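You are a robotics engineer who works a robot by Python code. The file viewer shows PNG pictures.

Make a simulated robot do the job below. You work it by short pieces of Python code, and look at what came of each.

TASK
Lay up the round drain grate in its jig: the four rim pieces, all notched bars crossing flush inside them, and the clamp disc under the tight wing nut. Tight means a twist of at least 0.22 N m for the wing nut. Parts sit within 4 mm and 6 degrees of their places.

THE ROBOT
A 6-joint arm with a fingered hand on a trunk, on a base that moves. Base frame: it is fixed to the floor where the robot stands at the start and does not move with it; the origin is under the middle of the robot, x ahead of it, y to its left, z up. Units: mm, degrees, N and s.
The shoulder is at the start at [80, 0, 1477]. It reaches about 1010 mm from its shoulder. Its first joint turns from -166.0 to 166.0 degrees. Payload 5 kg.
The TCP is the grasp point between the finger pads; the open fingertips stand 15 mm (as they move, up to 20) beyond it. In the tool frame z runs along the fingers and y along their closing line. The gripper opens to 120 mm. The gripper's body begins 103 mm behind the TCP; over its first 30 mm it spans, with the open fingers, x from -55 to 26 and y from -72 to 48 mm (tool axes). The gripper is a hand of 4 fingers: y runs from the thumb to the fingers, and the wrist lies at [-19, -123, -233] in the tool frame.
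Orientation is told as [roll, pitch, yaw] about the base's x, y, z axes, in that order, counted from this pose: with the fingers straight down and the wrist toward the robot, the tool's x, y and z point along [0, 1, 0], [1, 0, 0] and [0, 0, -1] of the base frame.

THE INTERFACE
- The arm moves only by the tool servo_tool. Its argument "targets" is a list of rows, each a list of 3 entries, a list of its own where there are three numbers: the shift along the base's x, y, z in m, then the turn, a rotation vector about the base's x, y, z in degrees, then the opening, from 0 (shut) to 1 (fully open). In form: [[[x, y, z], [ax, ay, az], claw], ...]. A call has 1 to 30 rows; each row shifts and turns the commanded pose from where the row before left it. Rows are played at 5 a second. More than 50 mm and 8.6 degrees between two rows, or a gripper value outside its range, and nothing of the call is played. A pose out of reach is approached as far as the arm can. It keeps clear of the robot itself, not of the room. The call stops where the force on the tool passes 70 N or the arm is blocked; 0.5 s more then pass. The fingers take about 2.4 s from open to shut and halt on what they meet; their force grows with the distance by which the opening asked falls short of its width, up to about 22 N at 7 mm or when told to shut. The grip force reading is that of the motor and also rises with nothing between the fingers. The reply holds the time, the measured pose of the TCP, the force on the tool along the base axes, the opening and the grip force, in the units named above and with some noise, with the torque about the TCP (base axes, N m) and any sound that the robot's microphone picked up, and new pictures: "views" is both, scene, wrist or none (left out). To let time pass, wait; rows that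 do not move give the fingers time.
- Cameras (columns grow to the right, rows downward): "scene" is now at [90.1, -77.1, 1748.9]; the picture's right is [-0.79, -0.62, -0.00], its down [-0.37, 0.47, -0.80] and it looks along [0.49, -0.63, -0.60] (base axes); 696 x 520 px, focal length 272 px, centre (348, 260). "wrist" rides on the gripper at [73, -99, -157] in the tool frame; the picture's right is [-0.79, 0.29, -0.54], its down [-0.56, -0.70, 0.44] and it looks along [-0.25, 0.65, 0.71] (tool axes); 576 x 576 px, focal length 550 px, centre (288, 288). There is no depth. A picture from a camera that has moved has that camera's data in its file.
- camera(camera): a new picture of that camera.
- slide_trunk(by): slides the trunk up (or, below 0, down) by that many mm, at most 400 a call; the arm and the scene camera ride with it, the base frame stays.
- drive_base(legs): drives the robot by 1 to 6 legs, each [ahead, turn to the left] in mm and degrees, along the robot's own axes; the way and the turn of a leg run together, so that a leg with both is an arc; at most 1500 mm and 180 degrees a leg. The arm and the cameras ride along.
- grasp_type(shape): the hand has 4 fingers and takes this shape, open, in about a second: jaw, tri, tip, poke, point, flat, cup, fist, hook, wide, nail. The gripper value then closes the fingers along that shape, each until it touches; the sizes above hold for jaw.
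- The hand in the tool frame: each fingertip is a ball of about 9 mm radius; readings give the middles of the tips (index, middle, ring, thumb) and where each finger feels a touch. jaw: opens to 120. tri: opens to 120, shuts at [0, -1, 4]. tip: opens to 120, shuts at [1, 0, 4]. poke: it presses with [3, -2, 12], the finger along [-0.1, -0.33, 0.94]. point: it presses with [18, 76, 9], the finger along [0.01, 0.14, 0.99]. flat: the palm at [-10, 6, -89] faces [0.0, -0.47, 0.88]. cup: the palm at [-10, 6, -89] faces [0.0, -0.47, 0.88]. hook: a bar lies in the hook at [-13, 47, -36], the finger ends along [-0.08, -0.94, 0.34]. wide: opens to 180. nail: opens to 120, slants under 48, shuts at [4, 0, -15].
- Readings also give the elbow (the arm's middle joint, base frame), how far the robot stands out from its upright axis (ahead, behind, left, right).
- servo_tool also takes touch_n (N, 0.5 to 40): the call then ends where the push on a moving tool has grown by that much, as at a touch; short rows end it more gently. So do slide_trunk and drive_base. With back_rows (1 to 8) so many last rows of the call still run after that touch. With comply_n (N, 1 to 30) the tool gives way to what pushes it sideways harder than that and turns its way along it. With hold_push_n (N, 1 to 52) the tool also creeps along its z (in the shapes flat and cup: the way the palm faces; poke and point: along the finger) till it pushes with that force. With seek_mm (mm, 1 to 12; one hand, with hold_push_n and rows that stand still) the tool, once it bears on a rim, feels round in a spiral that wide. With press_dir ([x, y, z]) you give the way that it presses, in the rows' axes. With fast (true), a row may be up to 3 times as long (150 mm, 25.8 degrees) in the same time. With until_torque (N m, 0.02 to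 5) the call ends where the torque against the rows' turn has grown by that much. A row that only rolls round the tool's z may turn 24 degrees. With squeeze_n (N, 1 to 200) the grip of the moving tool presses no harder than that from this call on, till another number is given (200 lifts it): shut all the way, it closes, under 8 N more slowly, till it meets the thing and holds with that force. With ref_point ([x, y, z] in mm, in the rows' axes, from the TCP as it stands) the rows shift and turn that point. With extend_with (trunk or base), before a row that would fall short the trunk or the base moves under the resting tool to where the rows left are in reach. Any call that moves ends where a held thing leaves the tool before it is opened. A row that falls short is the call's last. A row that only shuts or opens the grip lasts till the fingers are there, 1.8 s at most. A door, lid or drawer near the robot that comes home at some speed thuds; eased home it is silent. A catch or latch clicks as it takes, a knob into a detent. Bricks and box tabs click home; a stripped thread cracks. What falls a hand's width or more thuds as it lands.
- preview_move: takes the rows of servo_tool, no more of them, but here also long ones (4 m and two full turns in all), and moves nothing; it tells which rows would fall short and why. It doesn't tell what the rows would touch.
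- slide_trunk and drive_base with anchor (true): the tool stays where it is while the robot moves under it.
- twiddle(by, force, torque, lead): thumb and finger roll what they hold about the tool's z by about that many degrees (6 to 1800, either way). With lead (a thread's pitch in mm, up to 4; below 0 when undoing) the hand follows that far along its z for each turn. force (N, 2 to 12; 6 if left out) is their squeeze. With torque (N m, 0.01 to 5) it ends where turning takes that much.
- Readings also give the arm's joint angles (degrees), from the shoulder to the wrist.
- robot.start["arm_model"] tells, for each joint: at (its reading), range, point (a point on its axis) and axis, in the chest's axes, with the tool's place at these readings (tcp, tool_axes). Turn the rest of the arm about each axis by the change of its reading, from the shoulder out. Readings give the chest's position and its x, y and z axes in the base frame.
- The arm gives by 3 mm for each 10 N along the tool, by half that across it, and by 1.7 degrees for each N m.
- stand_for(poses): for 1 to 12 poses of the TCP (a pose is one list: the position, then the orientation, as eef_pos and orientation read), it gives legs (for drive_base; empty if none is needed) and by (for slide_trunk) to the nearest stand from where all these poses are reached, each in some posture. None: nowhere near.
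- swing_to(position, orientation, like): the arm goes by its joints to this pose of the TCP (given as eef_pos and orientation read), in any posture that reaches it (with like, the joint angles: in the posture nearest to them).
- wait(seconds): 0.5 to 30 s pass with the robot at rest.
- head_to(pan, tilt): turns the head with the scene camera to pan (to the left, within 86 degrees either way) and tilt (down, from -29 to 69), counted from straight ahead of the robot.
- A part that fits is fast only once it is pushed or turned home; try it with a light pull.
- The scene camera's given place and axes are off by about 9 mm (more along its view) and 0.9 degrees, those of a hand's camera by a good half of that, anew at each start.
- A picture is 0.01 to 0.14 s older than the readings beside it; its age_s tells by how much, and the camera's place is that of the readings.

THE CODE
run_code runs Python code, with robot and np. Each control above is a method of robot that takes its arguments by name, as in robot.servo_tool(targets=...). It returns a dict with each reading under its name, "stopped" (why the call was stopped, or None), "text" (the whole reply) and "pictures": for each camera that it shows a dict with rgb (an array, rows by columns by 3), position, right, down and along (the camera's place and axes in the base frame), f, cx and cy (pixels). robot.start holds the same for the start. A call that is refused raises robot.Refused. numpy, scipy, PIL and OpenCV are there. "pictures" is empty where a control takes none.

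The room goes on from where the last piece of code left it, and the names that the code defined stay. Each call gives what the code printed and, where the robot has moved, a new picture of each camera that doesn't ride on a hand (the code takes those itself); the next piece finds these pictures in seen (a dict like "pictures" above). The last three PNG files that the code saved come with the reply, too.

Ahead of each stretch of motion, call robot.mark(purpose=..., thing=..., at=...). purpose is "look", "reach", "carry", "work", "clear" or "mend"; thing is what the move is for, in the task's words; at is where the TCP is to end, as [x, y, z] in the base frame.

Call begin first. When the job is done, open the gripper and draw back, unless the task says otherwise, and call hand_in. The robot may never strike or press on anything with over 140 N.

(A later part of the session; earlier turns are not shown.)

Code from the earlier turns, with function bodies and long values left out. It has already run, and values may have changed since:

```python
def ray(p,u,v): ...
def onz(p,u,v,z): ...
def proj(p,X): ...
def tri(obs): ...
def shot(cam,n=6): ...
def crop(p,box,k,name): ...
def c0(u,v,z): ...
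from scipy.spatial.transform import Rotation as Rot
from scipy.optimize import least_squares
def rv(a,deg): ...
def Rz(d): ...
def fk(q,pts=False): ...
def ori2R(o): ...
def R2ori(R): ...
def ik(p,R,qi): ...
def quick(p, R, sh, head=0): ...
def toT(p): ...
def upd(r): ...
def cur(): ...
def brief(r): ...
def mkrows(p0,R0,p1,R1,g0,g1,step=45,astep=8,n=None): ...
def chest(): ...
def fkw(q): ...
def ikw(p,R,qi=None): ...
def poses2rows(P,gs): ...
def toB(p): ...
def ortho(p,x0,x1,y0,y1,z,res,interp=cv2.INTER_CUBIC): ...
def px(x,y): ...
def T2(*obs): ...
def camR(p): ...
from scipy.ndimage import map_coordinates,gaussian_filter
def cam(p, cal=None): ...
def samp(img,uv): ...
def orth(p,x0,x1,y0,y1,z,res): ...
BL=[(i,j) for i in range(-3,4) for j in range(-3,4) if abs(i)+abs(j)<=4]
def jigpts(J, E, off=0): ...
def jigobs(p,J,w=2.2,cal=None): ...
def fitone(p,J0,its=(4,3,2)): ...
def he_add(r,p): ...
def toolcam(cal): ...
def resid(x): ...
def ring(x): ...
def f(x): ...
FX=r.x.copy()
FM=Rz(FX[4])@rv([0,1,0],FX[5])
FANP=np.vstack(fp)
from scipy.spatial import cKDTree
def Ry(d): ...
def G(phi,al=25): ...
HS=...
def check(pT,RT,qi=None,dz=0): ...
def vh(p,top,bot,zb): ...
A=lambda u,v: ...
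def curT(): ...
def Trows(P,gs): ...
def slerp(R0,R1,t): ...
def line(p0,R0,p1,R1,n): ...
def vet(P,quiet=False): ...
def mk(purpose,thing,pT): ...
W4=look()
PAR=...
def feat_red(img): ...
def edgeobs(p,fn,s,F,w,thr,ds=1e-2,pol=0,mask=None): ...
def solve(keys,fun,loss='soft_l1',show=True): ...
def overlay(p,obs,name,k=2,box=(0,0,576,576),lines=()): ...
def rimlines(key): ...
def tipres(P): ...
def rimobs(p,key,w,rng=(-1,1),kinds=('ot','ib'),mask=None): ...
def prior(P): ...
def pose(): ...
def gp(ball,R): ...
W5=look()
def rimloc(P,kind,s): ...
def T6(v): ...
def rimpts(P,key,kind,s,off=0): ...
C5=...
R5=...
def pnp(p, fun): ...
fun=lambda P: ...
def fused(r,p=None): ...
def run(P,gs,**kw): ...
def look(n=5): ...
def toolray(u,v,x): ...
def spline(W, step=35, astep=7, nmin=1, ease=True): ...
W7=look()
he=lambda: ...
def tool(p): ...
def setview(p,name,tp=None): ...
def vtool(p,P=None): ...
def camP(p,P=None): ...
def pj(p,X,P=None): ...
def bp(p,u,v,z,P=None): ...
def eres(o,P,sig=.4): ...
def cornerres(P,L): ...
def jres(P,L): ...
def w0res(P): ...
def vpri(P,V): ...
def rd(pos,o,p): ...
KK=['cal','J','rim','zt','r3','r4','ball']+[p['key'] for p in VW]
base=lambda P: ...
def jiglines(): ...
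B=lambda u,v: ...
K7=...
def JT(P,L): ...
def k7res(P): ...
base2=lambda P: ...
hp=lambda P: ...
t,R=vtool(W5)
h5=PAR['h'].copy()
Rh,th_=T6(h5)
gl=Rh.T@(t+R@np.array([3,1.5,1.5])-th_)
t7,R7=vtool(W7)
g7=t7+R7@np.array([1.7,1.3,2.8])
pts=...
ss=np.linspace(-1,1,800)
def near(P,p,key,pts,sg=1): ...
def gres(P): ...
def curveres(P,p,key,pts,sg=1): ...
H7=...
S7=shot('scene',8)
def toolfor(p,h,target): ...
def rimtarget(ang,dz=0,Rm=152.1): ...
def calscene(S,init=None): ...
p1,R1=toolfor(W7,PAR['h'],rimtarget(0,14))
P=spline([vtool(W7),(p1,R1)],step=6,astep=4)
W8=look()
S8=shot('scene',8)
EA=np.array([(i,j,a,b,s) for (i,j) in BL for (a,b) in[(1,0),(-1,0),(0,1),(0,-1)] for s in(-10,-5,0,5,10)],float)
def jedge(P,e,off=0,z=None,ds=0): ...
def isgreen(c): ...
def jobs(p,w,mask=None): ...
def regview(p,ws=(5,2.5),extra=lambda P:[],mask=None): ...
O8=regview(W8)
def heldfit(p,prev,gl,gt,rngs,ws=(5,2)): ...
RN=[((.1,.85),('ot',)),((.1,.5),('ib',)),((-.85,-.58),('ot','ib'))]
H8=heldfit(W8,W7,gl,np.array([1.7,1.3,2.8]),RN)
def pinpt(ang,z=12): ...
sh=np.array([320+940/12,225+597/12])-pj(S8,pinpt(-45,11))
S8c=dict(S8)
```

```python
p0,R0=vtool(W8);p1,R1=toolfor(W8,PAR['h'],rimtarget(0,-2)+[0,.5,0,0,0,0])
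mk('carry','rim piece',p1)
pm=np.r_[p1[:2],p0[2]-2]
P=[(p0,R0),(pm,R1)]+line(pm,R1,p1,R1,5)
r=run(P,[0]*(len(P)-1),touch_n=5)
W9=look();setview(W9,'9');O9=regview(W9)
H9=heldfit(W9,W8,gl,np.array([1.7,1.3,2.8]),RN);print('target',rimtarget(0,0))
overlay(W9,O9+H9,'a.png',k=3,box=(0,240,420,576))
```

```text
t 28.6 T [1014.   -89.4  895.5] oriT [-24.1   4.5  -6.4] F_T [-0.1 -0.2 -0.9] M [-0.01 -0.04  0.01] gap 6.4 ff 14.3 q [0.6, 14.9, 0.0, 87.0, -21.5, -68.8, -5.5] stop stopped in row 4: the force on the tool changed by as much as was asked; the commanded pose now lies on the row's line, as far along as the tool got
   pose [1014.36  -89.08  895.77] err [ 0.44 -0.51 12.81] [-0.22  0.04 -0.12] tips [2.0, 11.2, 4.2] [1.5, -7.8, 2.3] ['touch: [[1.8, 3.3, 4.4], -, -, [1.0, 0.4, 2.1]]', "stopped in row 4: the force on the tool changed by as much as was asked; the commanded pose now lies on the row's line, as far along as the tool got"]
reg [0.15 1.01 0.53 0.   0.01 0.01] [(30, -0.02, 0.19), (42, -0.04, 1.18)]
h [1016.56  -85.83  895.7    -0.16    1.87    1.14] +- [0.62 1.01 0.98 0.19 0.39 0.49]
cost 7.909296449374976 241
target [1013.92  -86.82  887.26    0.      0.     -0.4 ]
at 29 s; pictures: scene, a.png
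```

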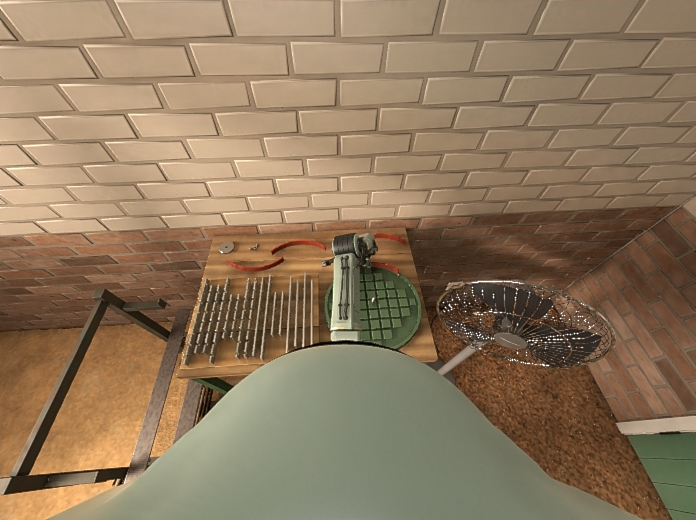

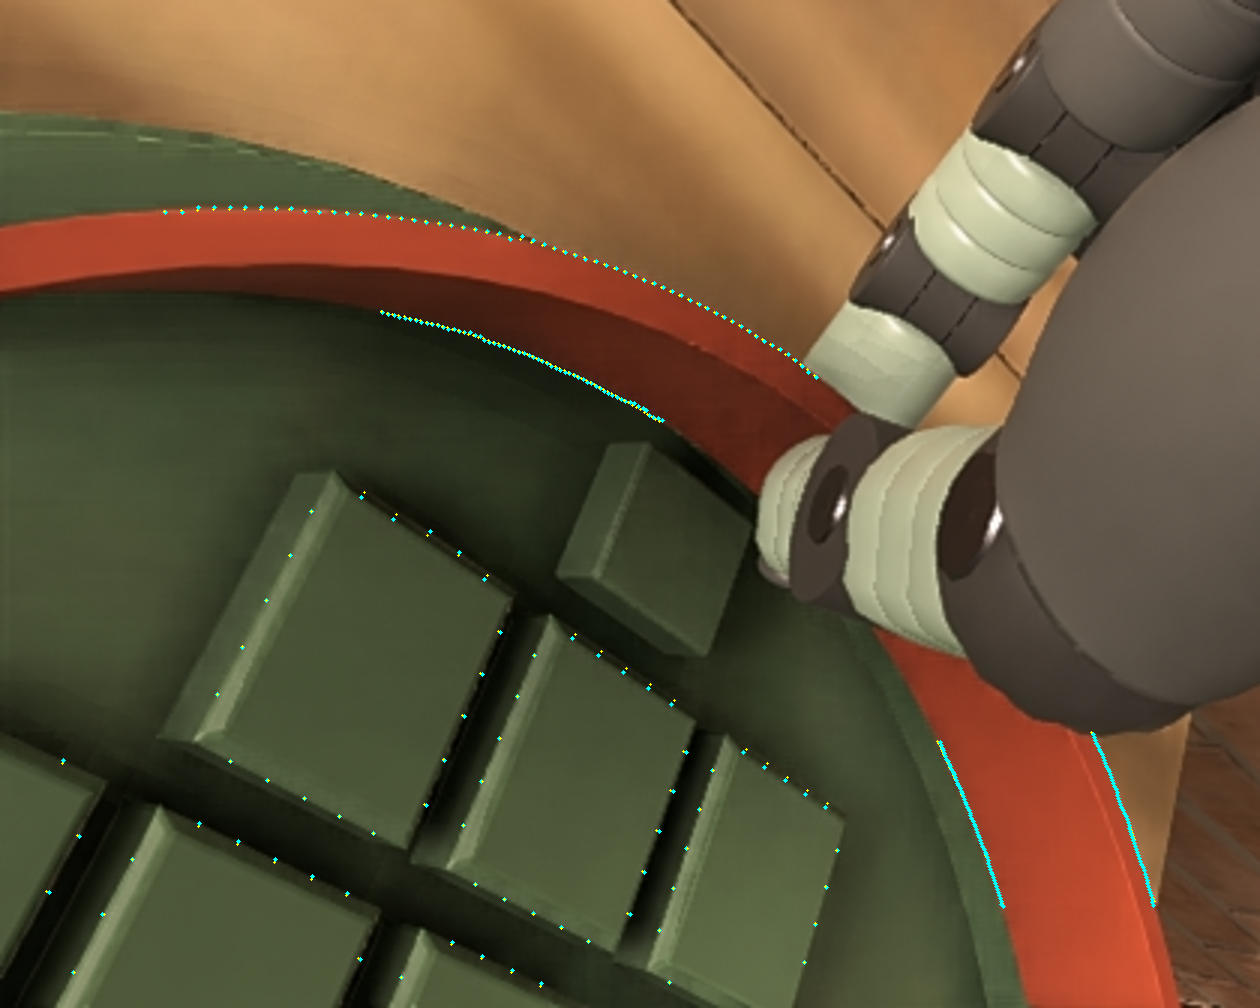

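```python
p0,R0=vtool(W9);R1=Rz(-1)@R0;pm=p0+[-2.4,-.3,0];p1=pm+[0,0,-11]
P=[(p0,R0),(pm,R1)]+line(pm,R1,p1,R1,5)
r=run(P,[0]*(len(P)-1),touch_n=6)
W10=look();setview(W10,'10');O10=regview(W10)
H10=heldfit(W10,W9,gl,np.array([1.7,1.8,2.8]),RN);print('target',rimtarget(0,0))
overlay(W10,O10+H10,'a.png',k=3,box=(0,240,420,576))
```

```text
t 30.6 T [1012.9  -90.3  889.6] oriT [-23.9   4.4  -7.4] F_T [ 1.   0.2 -1.2] M [-0.03 -0.08  0.02] gap 6.1 ff 14.6 q [0.5, 14.6, 0.0, 86.2, -22.3, -68.0, -3.9] stop stopped in row 6: the force on the tool changed by as much as was asked; the commanded pose now lies on the row's line, as far along as the tool got
   pose [1012.53  -89.78  889.34] err [ 0.42 -1.4   4.04] [ 0.05 -0.14 -0.01] tips [2.3, 10.5, 3.7] [1.0, -7.6, 2.9] ['touch: [[3.4, 4.8, 6.2], -, -, [0.6, -0.1, 1.3]]', "stopped in row 6: the force on the tool changed by as much as was asked; the commanded pose now lies on the row's line, as far along as the tool got"]
reg [-0.35  1.02 -0.03  0.01  0.01  0.02] [(31, -0.03, 0.15), (43, -0.23, 1.01)]
h [1012.71  -86.63  891.08    0.3     1.01   -0.36] +- [0.64 0.99 1.   0.19 0.39 0.49]
cost 6.148962608560483 242
target [1013.92  -86.82  887.26    0.      0.     -0.4 ]
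at 31 s; pictures: scene, a.png
```

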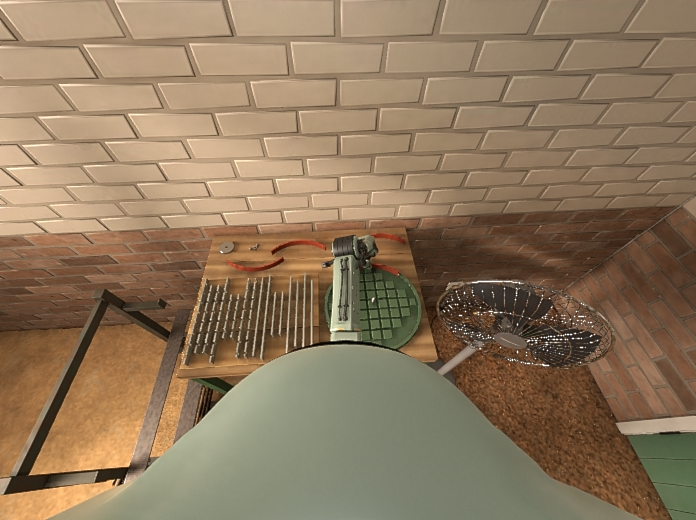

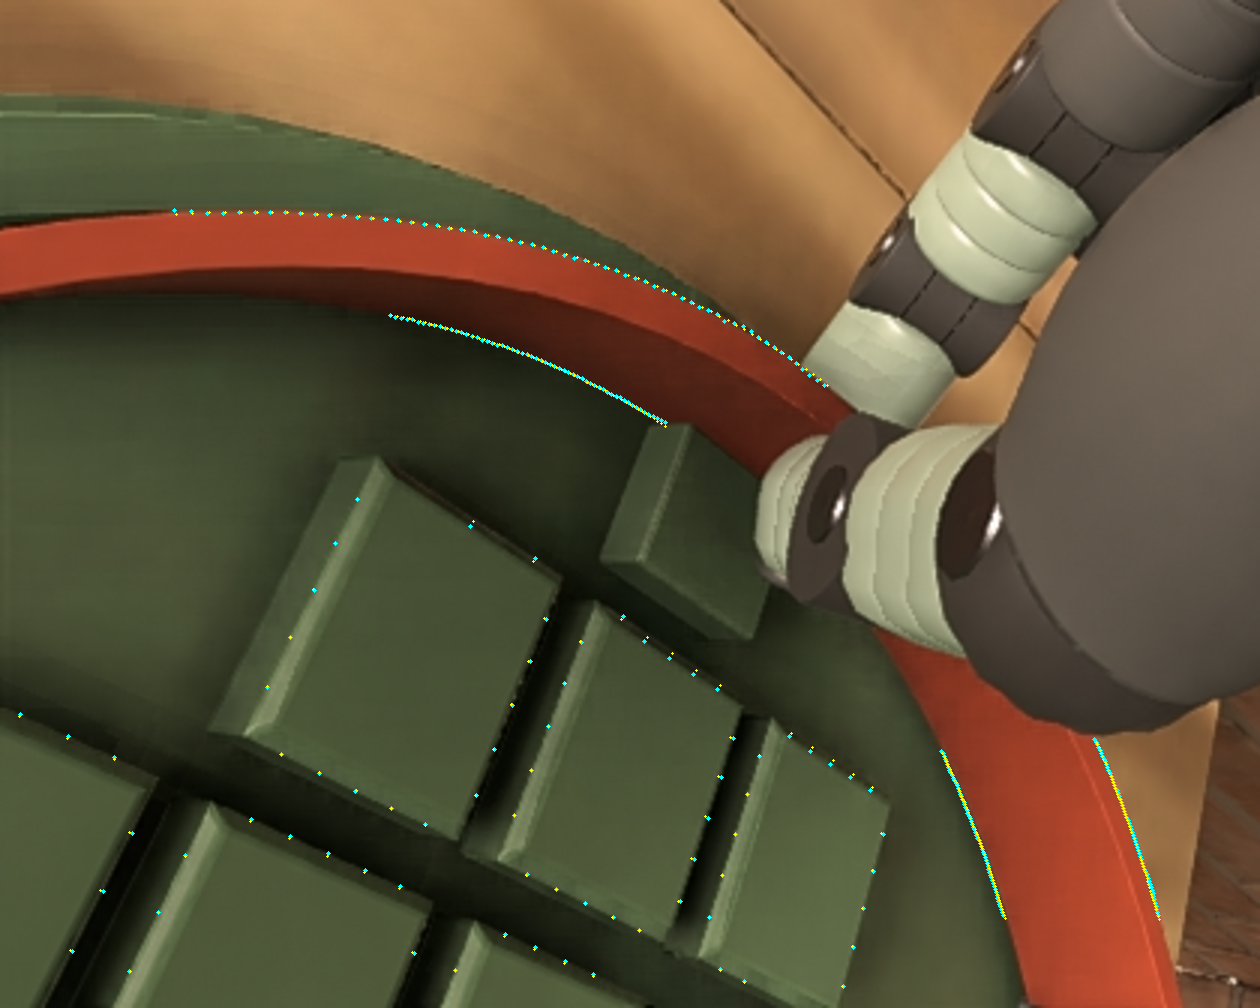

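```python
p0,R0=vtool(W10)
p1=np.array([1030.,-100,945]);R1=G(0,15)
mk('clear','rim piece',p1)
P=[(p0,R0),(p0,R0)]+spline([(p0,R0),(p0+[0,0,25],R0),(p1,R1)],step=25)[1:]
r=run(P,[.12]+list(np.linspace(.14,.5,len(P)-2)))
W11=look();setview(W11,'11');O11=regview(W11)
PAR['h']=rimtarget(0)
overlay(W11,O11,'a.png',lines=rimlines('h'))
S9=shot('scene',8);S9['cx']+=sh[0];S9['cy']+=sh[1]
overlay(S9,[],'b.png',k=6,box=(390,240,630,390),lines=[FANP[i*90:(i+1)*90] for i in(0,3,7)])
crop(S9,(390,240,630,390),6,'c.png')
```

```text
t 32.9 T [1031.1 -101.8  945.1] oriT [-15.3  -0.1  -0.2] F_T [0.6 0.1 0.1] M [ 0.01 -0.03  0.01] gap 41.2 ff 0.0 q [7.7, 15.5, 0.0, 94.4, -5.0, -70.6, -16.8] stop None
   pose [1030.37 -101.38  945.02] err [ 0.37 -1.38  0.02] [-0.21 -0.08 -0.15] tips [-0.1, 31.5, 5.0] [0.6, -32.3, 3.0] []
reg [-0.42  0.34  0.    0.01  0.01 -0.02] [(9, 0.17, 0.53), (13, 0.11, 1.12)]
at 33 s; pictures: scene, a.png, b.png, c.png
```

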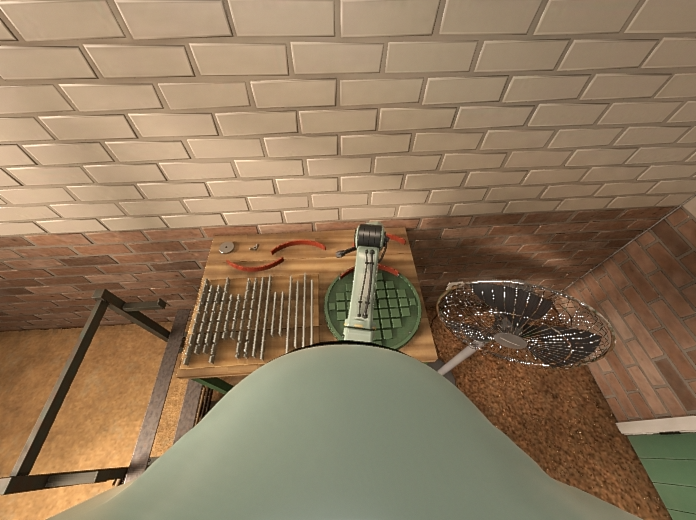

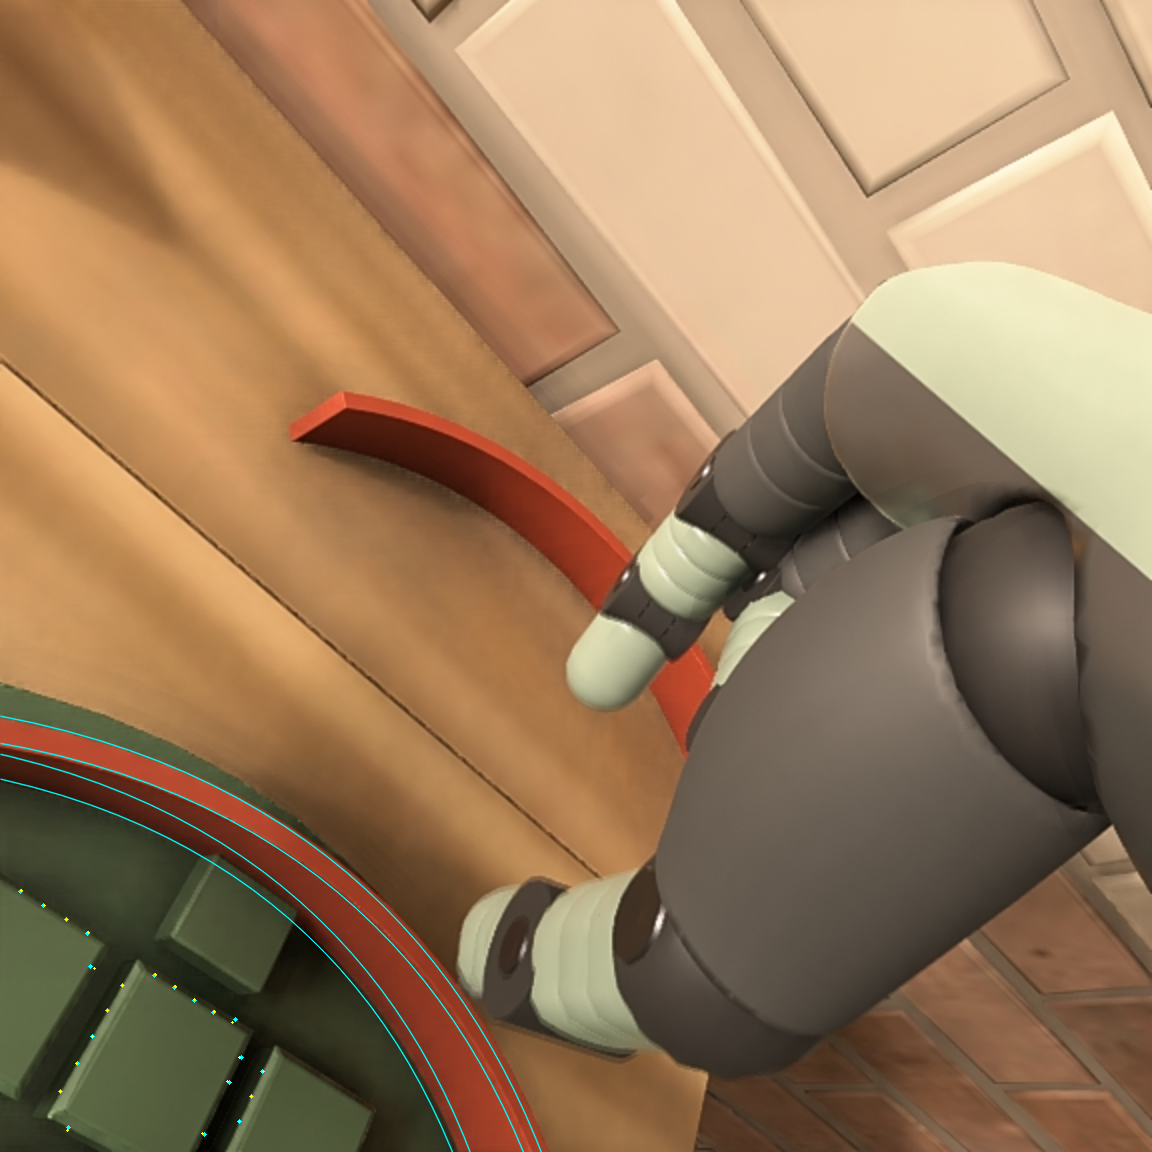

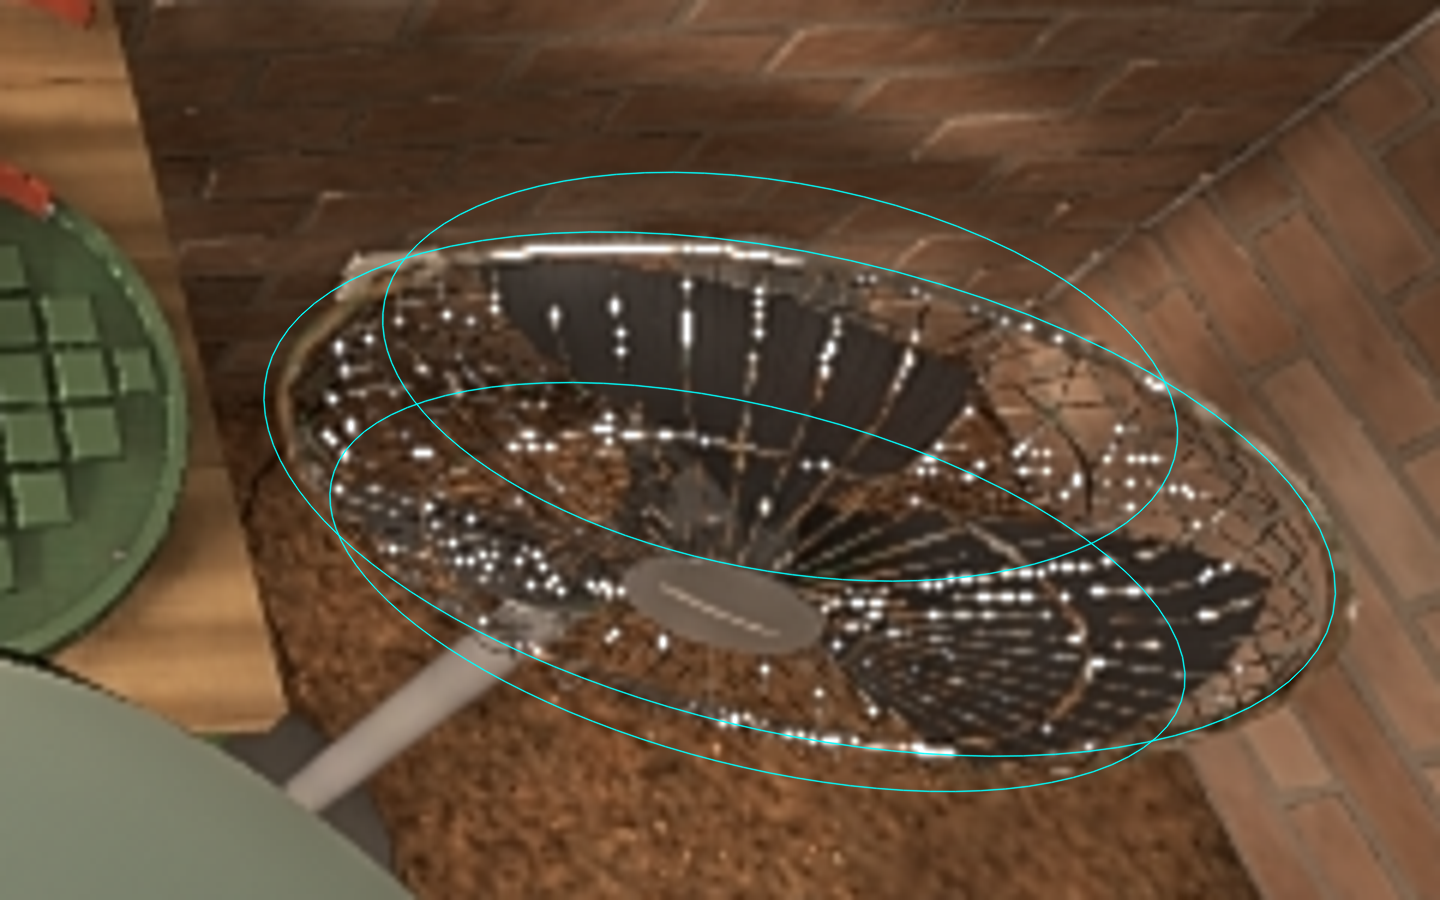

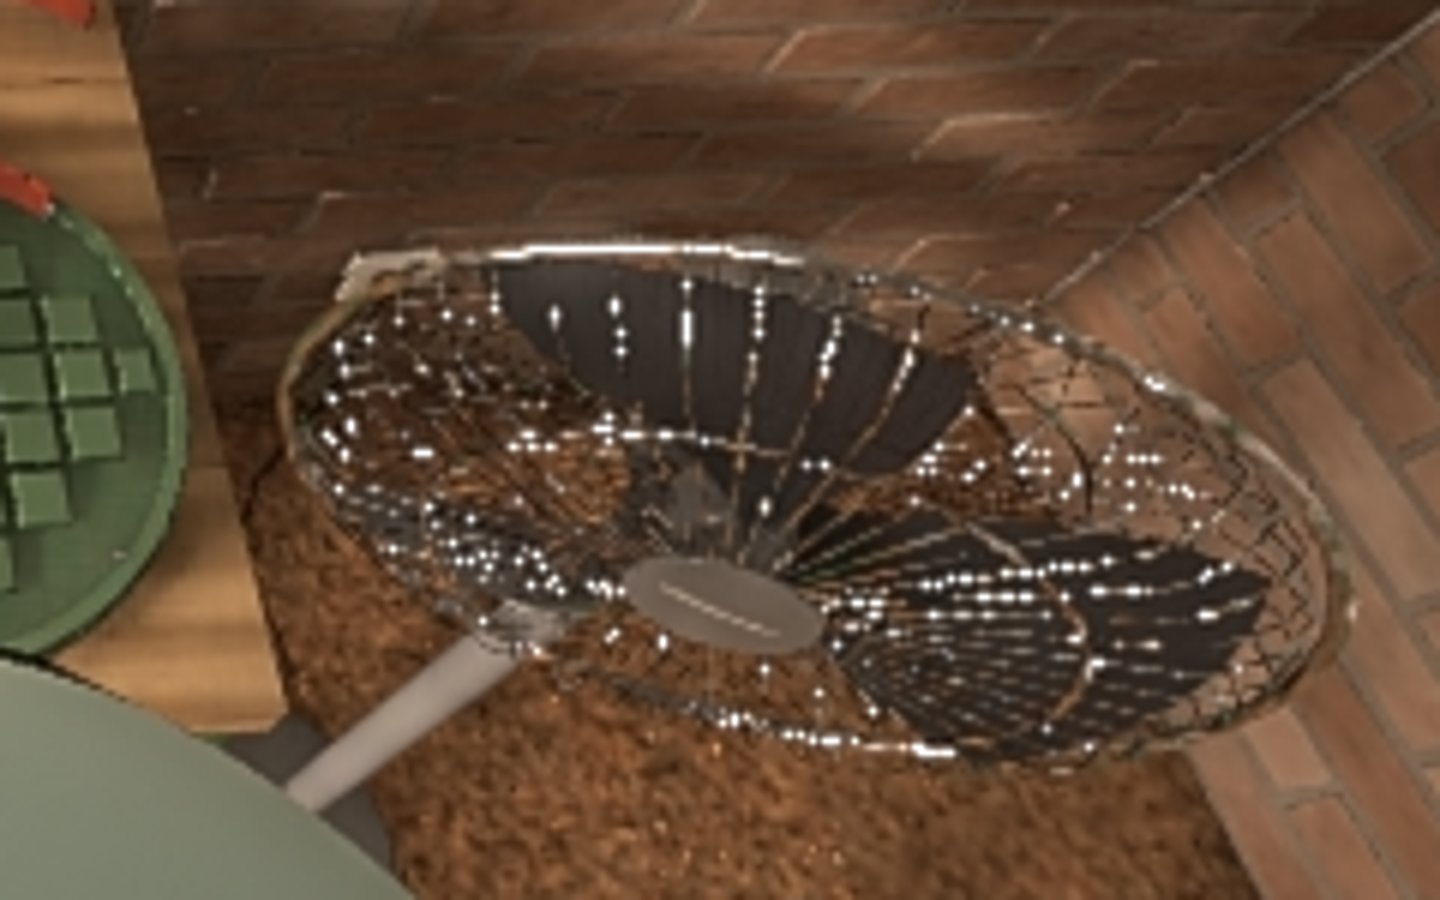

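```python
def triv(obs):
    r=least_squares(lambda X:np.concatenate([pj(p,X)-np.array(uv) for p,uv in obs]),np.array([1000.,0,870]));return r.x,np.round(r.fun,1)
print('wall',triv([(W4,(270,187)),(W5,(362.5,154)),(W7,(321,67.5)),(W11,(309,165.5))]))
# fan model: shift by the scene calibration, thinner cage
FANP=np.vstack([FX[:3]+[-5,-7,0]+np.stack([0*t+dd,rr*np.cos(t),rr*np.sin(t)],-1)@FM.T for rr,dd in[(204,0),(200,-20),(190,-40),(160,-45),(100,-48),(200,20),(190,40),(150,50),(100,70),(60,150)] for t in[np.linspace(0,2*np.pi,120)]]);FT=cKDTree(FANP)
HS+=[((-36,32,-40),16),((-14,32,-40),16)]
for al in(25,30,35):
    for dz in(0,35): print(al,dz,check(np.array([887.,-236,885+dz]),Rz(-86)@Ry(5)@G(0,al),[13,22,0,73,-44,-102,58])[2:4])
c3=PAR['r3'];a=np.radians(c3[2]+9.5);ball=np.r_[c3[:2]+151.2*np.array([np.cos(a),np.sin(a)]),867.5]
Rg=G(c3[2]+9.5-5.5,30);BC=np.array([1.3,1.3,3.3]);pg=gp(ball,Rg);print(pg)
print(check(pg,Rg)[:4])
```

```text
wall (array([1228.7 , -103.15,  888.17]), array([-0.6, -0.6,  0. , -0.2, -0.1,  0.8,  0.8, -0.1]))
25 0 (np.float64(14.729911496288835), 34.76609173410886)
25 35 (np.float64(10.271224984882394), 30.96804134761502)
30 0 (np.float64(13.51283084581479), 40.30007604391964)
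30 35 (np.float64(9.03442196286258), 36.48327971191956)
35 0 (np.float64(12.752958957673428), 46.099982847518206)
35 35 (np.float64(8.150438557948007), 40.56247320486632)
[1165.74 -122.62  871.01]
(array([  2.59,  36.53,   0.  ,  44.62, -26.08, -40.32,  -6.83]), np.float64(6.015969233911155e-13), np.float64(42.61769364312943), 214.41614647018673)
at 33 s; pictures: none, as the robot has not moved
```

```python
Rg=Ry(-6)@G(c3[2]+9.5-5.5,30);pg=gp(ball,Rg)
mk('reach','rim piece',pg)
p0,R0=vtool(W11)
P=spline([(p0,R0),(pg+[-25,3,42],slerp(R0,Rg,.9)),(pg+[0,0,24],Rg),(pg,Rg)],step=25,astep=5);n=len(P)-1
vet(P)
gs=[.13]*n
r=run(P,gs)
W12=look();setview(W12,'12')
overlay(W12,[],'a.png',lines=rimlines('r3'))
```

```text
vet: joint margin 44 fan 185 ikerr 0.0
t 35.3 T [1165.2 -122.6  871.4] oriT [-29.8  -5.8   3.6] F_T [0.  0.2 0. ] M [ 0.   -0.03  0.01] gap 14.5 ff 0.0 q [2.9, 32.3, 0.0, 49.8, -27.2, -35.9, -4.0] stop None
   pose [1165.18 -122.59  871.03] err [-0.21  0.03  0.18] [ 0.52  0.2  -0.01] tips [1.9, 17.1, 5.2] [-0.3, -16.4, 3.7] []
at 35 s; pictures: scene, a.png
```

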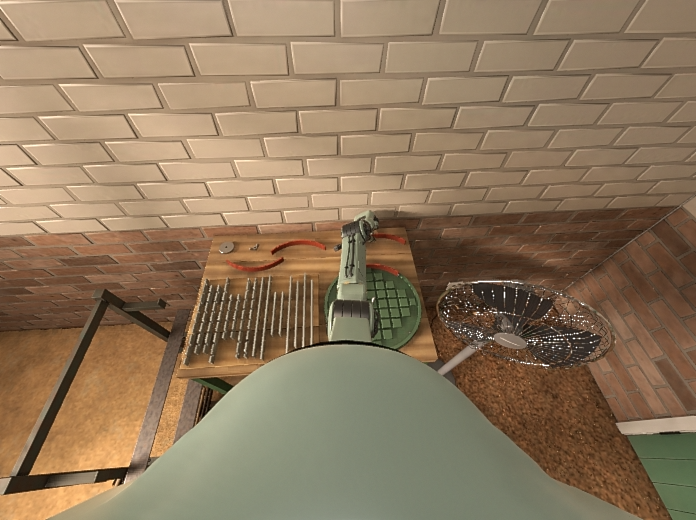

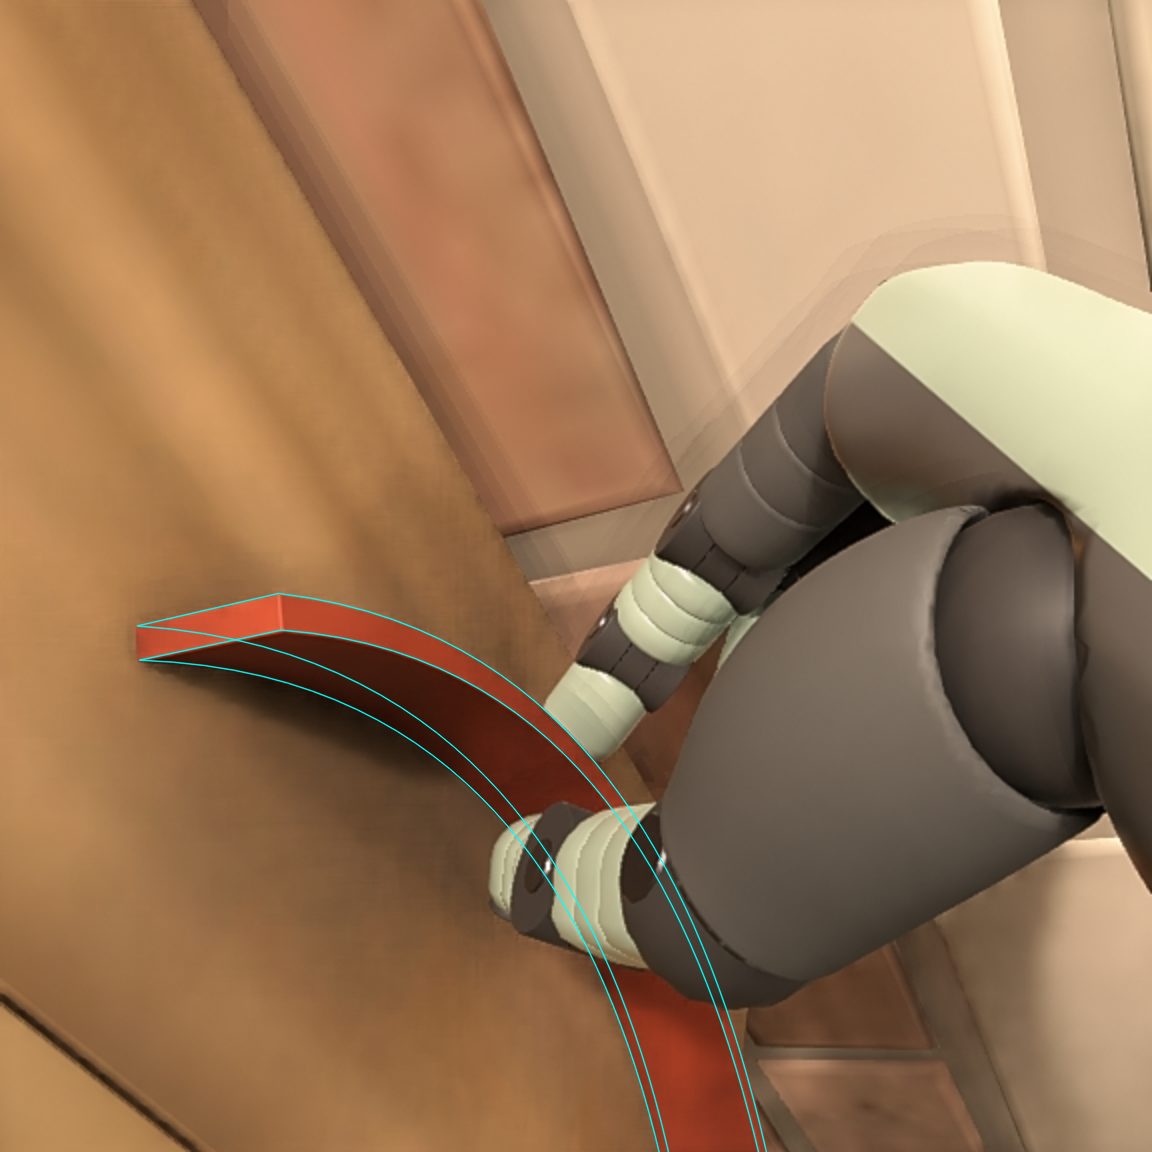

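```python
p0,R0=vtool(W12)
mk('carry','rim piece',[887,-236,886])
P=[(p0,R0),(p0,R0)]+line(p0,R0,p0+[-8,0,30],R0,4)
r=run(P,[0]*5,squeeze_n=14)
W13=look();setview(W13,'13')
c3=PAR['r3'];a=np.radians(c3[2]);PAR['h']=np.r_[c3[:2]+151.2*np.array([np.cos(a),np.sin(a)]),PAR['zt'][0]+24.4,0,0,c3[2]]
h12=PAR['h'].copy();t,R=vtool(W12);Rh,th_=T6(h12);gl=Rh.T@(t+R@BC-th_);print(gl)
PAR['h'][:3]+=vtool(W13)[0]-t
overlay(W13,[],'a.png',lines=rimlines('h'))
```

```text
t 37.6 T [1155.4 -123.   900.5] oriT [-30.1  -5.8   3.6] F_T [-0.1  0.1 -2. ] M [ 0.06 -0.03  0.02] gap 0.1 ff 13.6 q [2.9, 29.5, 0.0, 59.6, -23.7, -42.1, -8.7] stop None
   pose [1156.11 -122.41  900.26] err [-1.06  0.18 -0.77] [-0.23 -0.06  0.01] tips [3.0, 8.5, 5.2] [0.2, -9.1, 3.2] ['touch: [[2.2, 2.3, 5.9], -, -, [1.0, -1.8, 2.8]]']
[-2.29 25.02 -5.95]
at 38 s; pictures: scene, a.png
```

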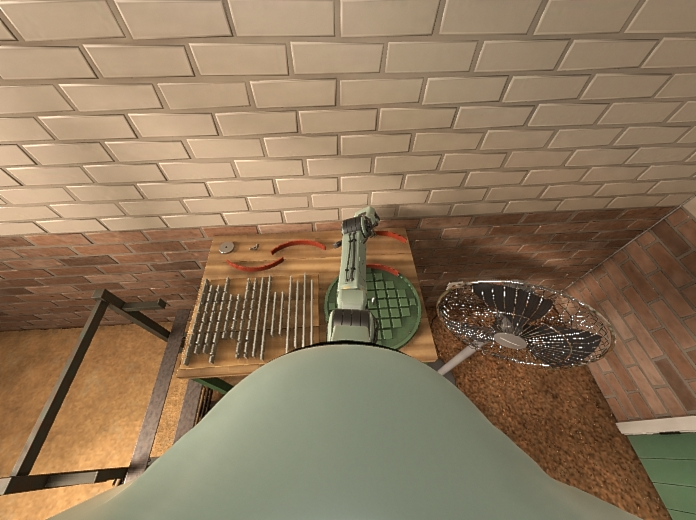

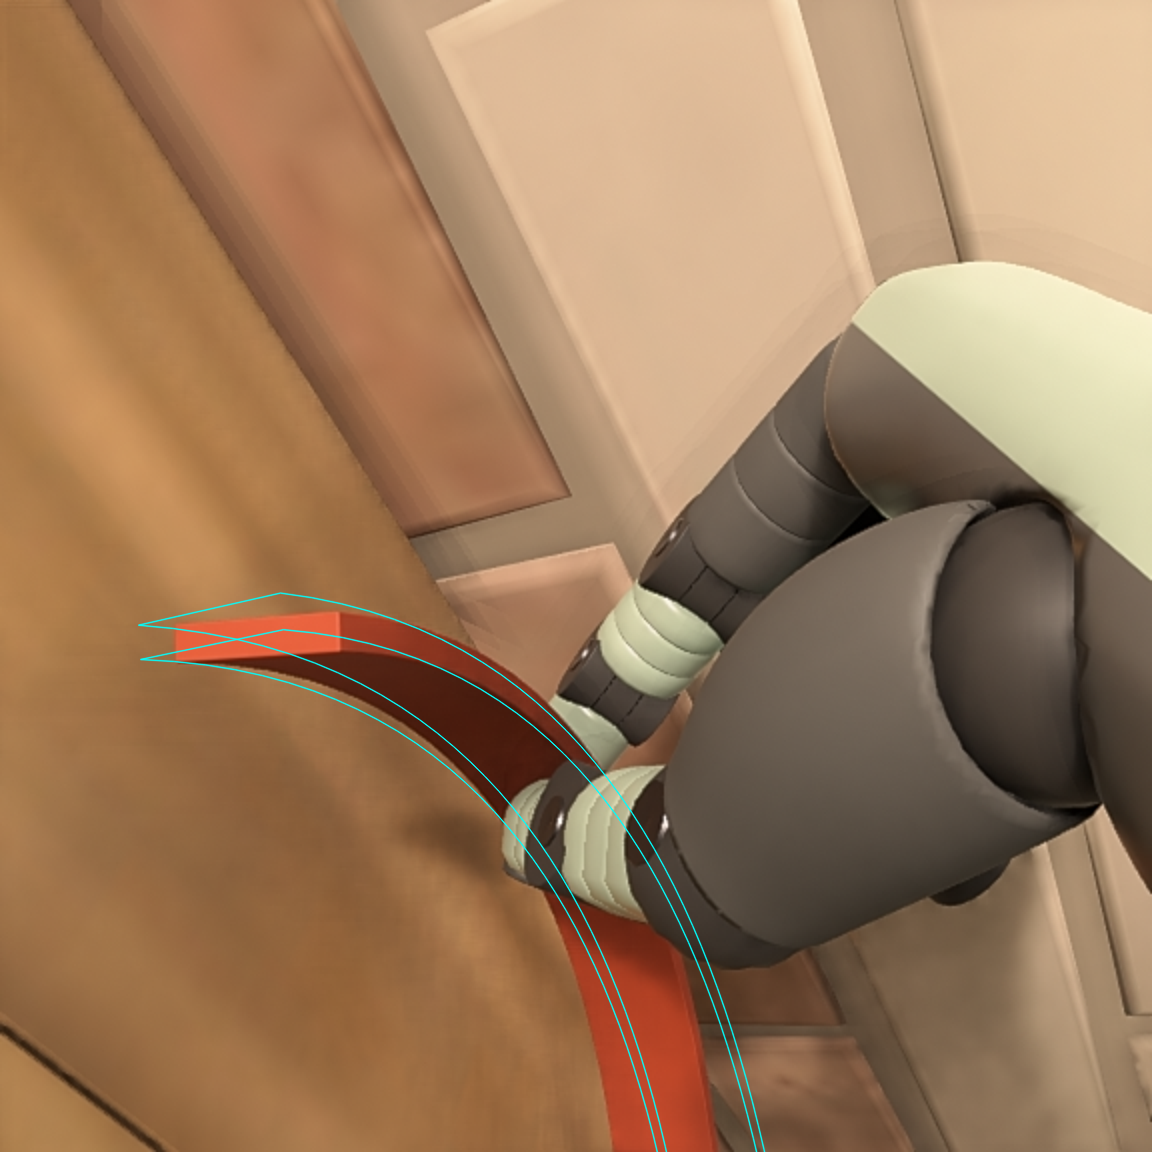

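```python
def mkg(p,gl,gt,sg=(1,1,1.5)):
    t,R=vtool(p);g=t+R@gt
    def gres(P):
        Rh,th_=T6(P['h']);return [(Rh.T@(g-th_)-gl)/sg]
    return gres
C13=[(W13,'h','e+i',1,(170.5,326),.7),(W13,'h','e+o',1,(169.5,306),.7),(W13,'h','e+i',0,(88.5,330.5),.7),(W13,'h','e+o',0,(88,313),.7)]
g13=mkg(W13,gl,BC)
solve(['h'],lambda P:cornerres(P,C13)+g13(P)+curveres(P,W13,'h',{'ib':[(560,925),(595,1030),(612,1140)],'ot':[(692,1000),(717,1140),(440,635),(520,685)]}))
RN2=[((.45,.95),('ot','ib')),((-.65,-.33),('ot','ib'))]
for w in(3,2):
    H13=sum([rimobs(W13,'h',w,a,k) for a,k in RN2],[]);solve(['h'],lambda P:cornerres(P,C13)+[eres(o,P) for o in H13]+g13(P),show=w==2)
print(g13(PAR),np.round(cornerres(PAR,C13),1).tolist(),rimpts(PAR,'h','ib',[-1,0,1]))
overlay(W13,H13,'a.png',k=3,box=(40,260,420,576),lines=rimlines('h'))
```

```text
h [1160.12 -148.    900.83    6.63   -1.44    1.58] +- [1.1  0.58 0.63 0.21 0.49 0.52]
cost 4.5471239561158034 18
h [1160.39 -148.41  900.28    6.6    -1.3     1.48] +- [0.56 0.32 0.4  0.09 0.24 0.19]
cost 8.276084433961342 251
[array([ 0.25,  0.06, -0.2 ])] [[-1.3, -0.5], [-0.7, 0.6], [0.6, 1.0], [0.9, 0.2]] [[1119.93 -248.98  863.18]
 [1158.55 -145.65  875.97]
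 [1114.38  -44.34  886.88]]
at 38 s; pictures: a.png
```

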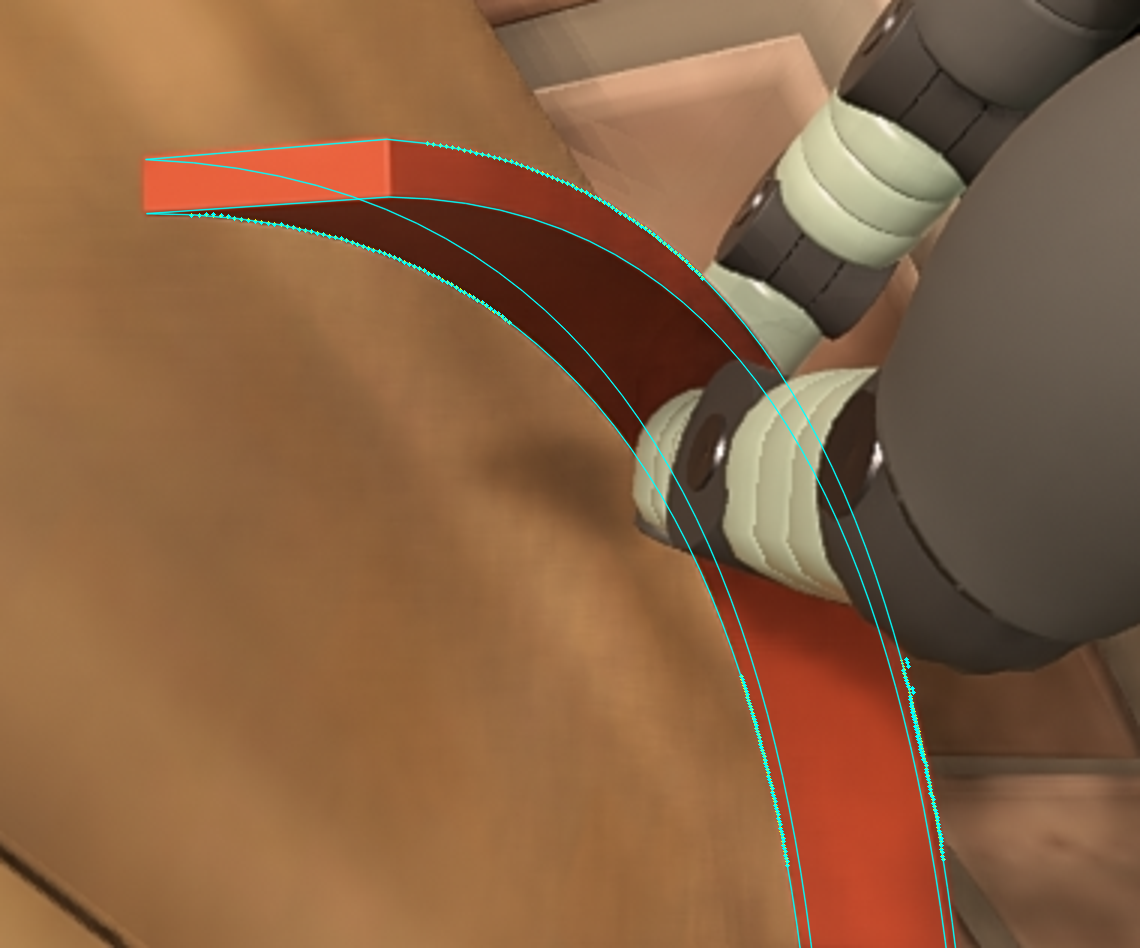

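```python
p0,R0=vtool(W13);p1,R1=toolfor(W13,PAR['h'],rimtarget(-90,18));print(p1,R2ori(R1))
Rl=Rz(90)@R1
Wp=[(p0,R0),(np.array([1120,-135,926.]),Rz(-8)@Rl),(np.array([1020,-185,930.]),Rz(-48)@Rl),(np.array([925,-228,926.]),Rz(-85)@Rl),(p1+[8,0,10],R1),(p1,R1)]
P=spline(Wp,step=30,astep=6);print(len(P));m=vet(P)
def sweep(P,p,h,pts):
    t,R=vtool(p);L=(pts-t)@R;return np.array([a+L@Rr.T for a,Rr in P])
SW=sweep(P,W13,PAR['h'],rimpts(PAR,'h','ob',np.linspace(-1,1,15)))
print(np.round(SW[:,:,2].min(1)),FT.query(SW.reshape(-1,3))[0].min())
print(robot.preview_move(targets=Trows(P,[0]*(len(P)-1)))['text'])
```

```text
[ 886.71 -234.39  902.32] [-36.65  -4.28 -87.73]
19
vet: joint margin 10 fan 47 ikerr 0.0
[863. 873. 893. 905. 905. 906. 907. 907. 908. 908. 908. 908. 907. 906. 906. 905. 903. 891. 881.] 58.55720745384725
every row is in reach
fingertips at the last pose, as now bent (base frame): [[309.0, -867.0, 897.0], [342.0, -883.0, 963.0], [338.0, -871.0, 984.0], [322.0, -855.0, 899.0]]
at 38 s; pictures: scene
```

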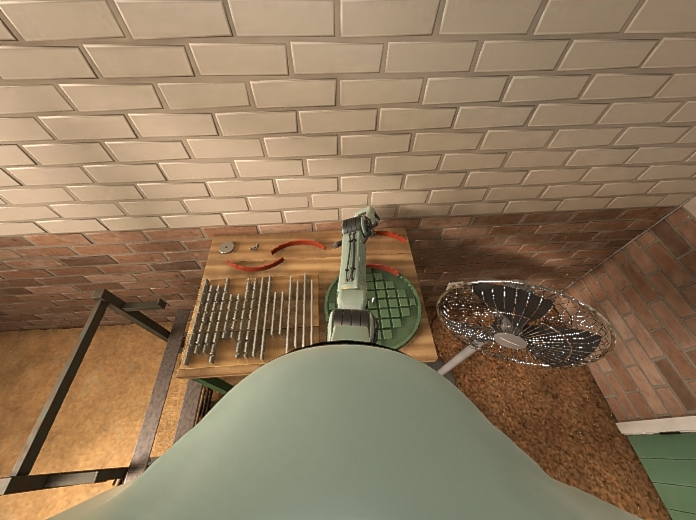

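```python
Wc=shot('wrist',4);Wc['tp']=W13['tp'];Wc['key']=W13['key']
Hc=sum([rimobs(Wc,'h',6,a,k) for a,k in RN2],[]);dr=[np.round(np.mean(((pj(Wc,o['fn'](PAR,o['s']))-o['uv'])*o['n']).sum(1)),2) for o in Hc];print(dr)
assert max(np.abs(dr))<1.5
r=run(P,[0]*(len(P)-1))
W14=look();setview(W14,'14');O14=regview(W14)
def carryh(p,prev):
    t0,R0=vtool(prev);t,R=vtool(p);Rh,th_=T6(PAR['h']);D=R@R0.T
    Rn=D@Rh;yaw=np.degrees(np.arctan2(Rn[1,0],Rn[0,0]))
    x=least_squares(lambda x:Rot.from_matrix(T6(np.r_[0,0,0,x])[0]@Rn.T).as_rotvec(),[0,0,yaw]).x
    PAR['h']=np.r_[t+D@(th_-t0),x]
carryh(W14,W13);print(PAR['h'])
overlay(W14,O14,'a.png',lines=rimlines('h'))
S10=shot('scene',6);crop(S10,(340,230,500,370),7,'b.png')
```

```text
[np.float64(0.05), np.float64(-0.29), np.float64(0.11), np.float64(-0.12)]
t 41.7 T [ 887.9 -236.1  902.5] oriT [-36.9  -4.3 -87.6] F_T [ 0.3 -0.1 -2.7] M [-0.04 -0.04 -0.02] gap 0.1 ff 13.8 q [8.9, 31.6, 0.0, 54.8, -51.1, -104.5, 57.8] stop None
   pose [ 887.81 -235.5   902.26] err [ 1.1  -1.11 -0.06] [-0.06  0.24  0.14] tips [3.0, 8.5, 5.2] [0.2, -9.1, 3.2] ['touch: [[1.8, 2.1, 5.7], -, -, [1.2, -2.8, 3.2]]']
reg [ 1.26  1.1  -0.65 -0.01  0.02  0.  ] [(25, -0.01, 0.21), (29, -0.27, 1.5)]
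[ 863.13 -237.92  904.68   -0.26   -0.07  -90.26]
at 42 s; pictures: scene, a.png, b.png
```

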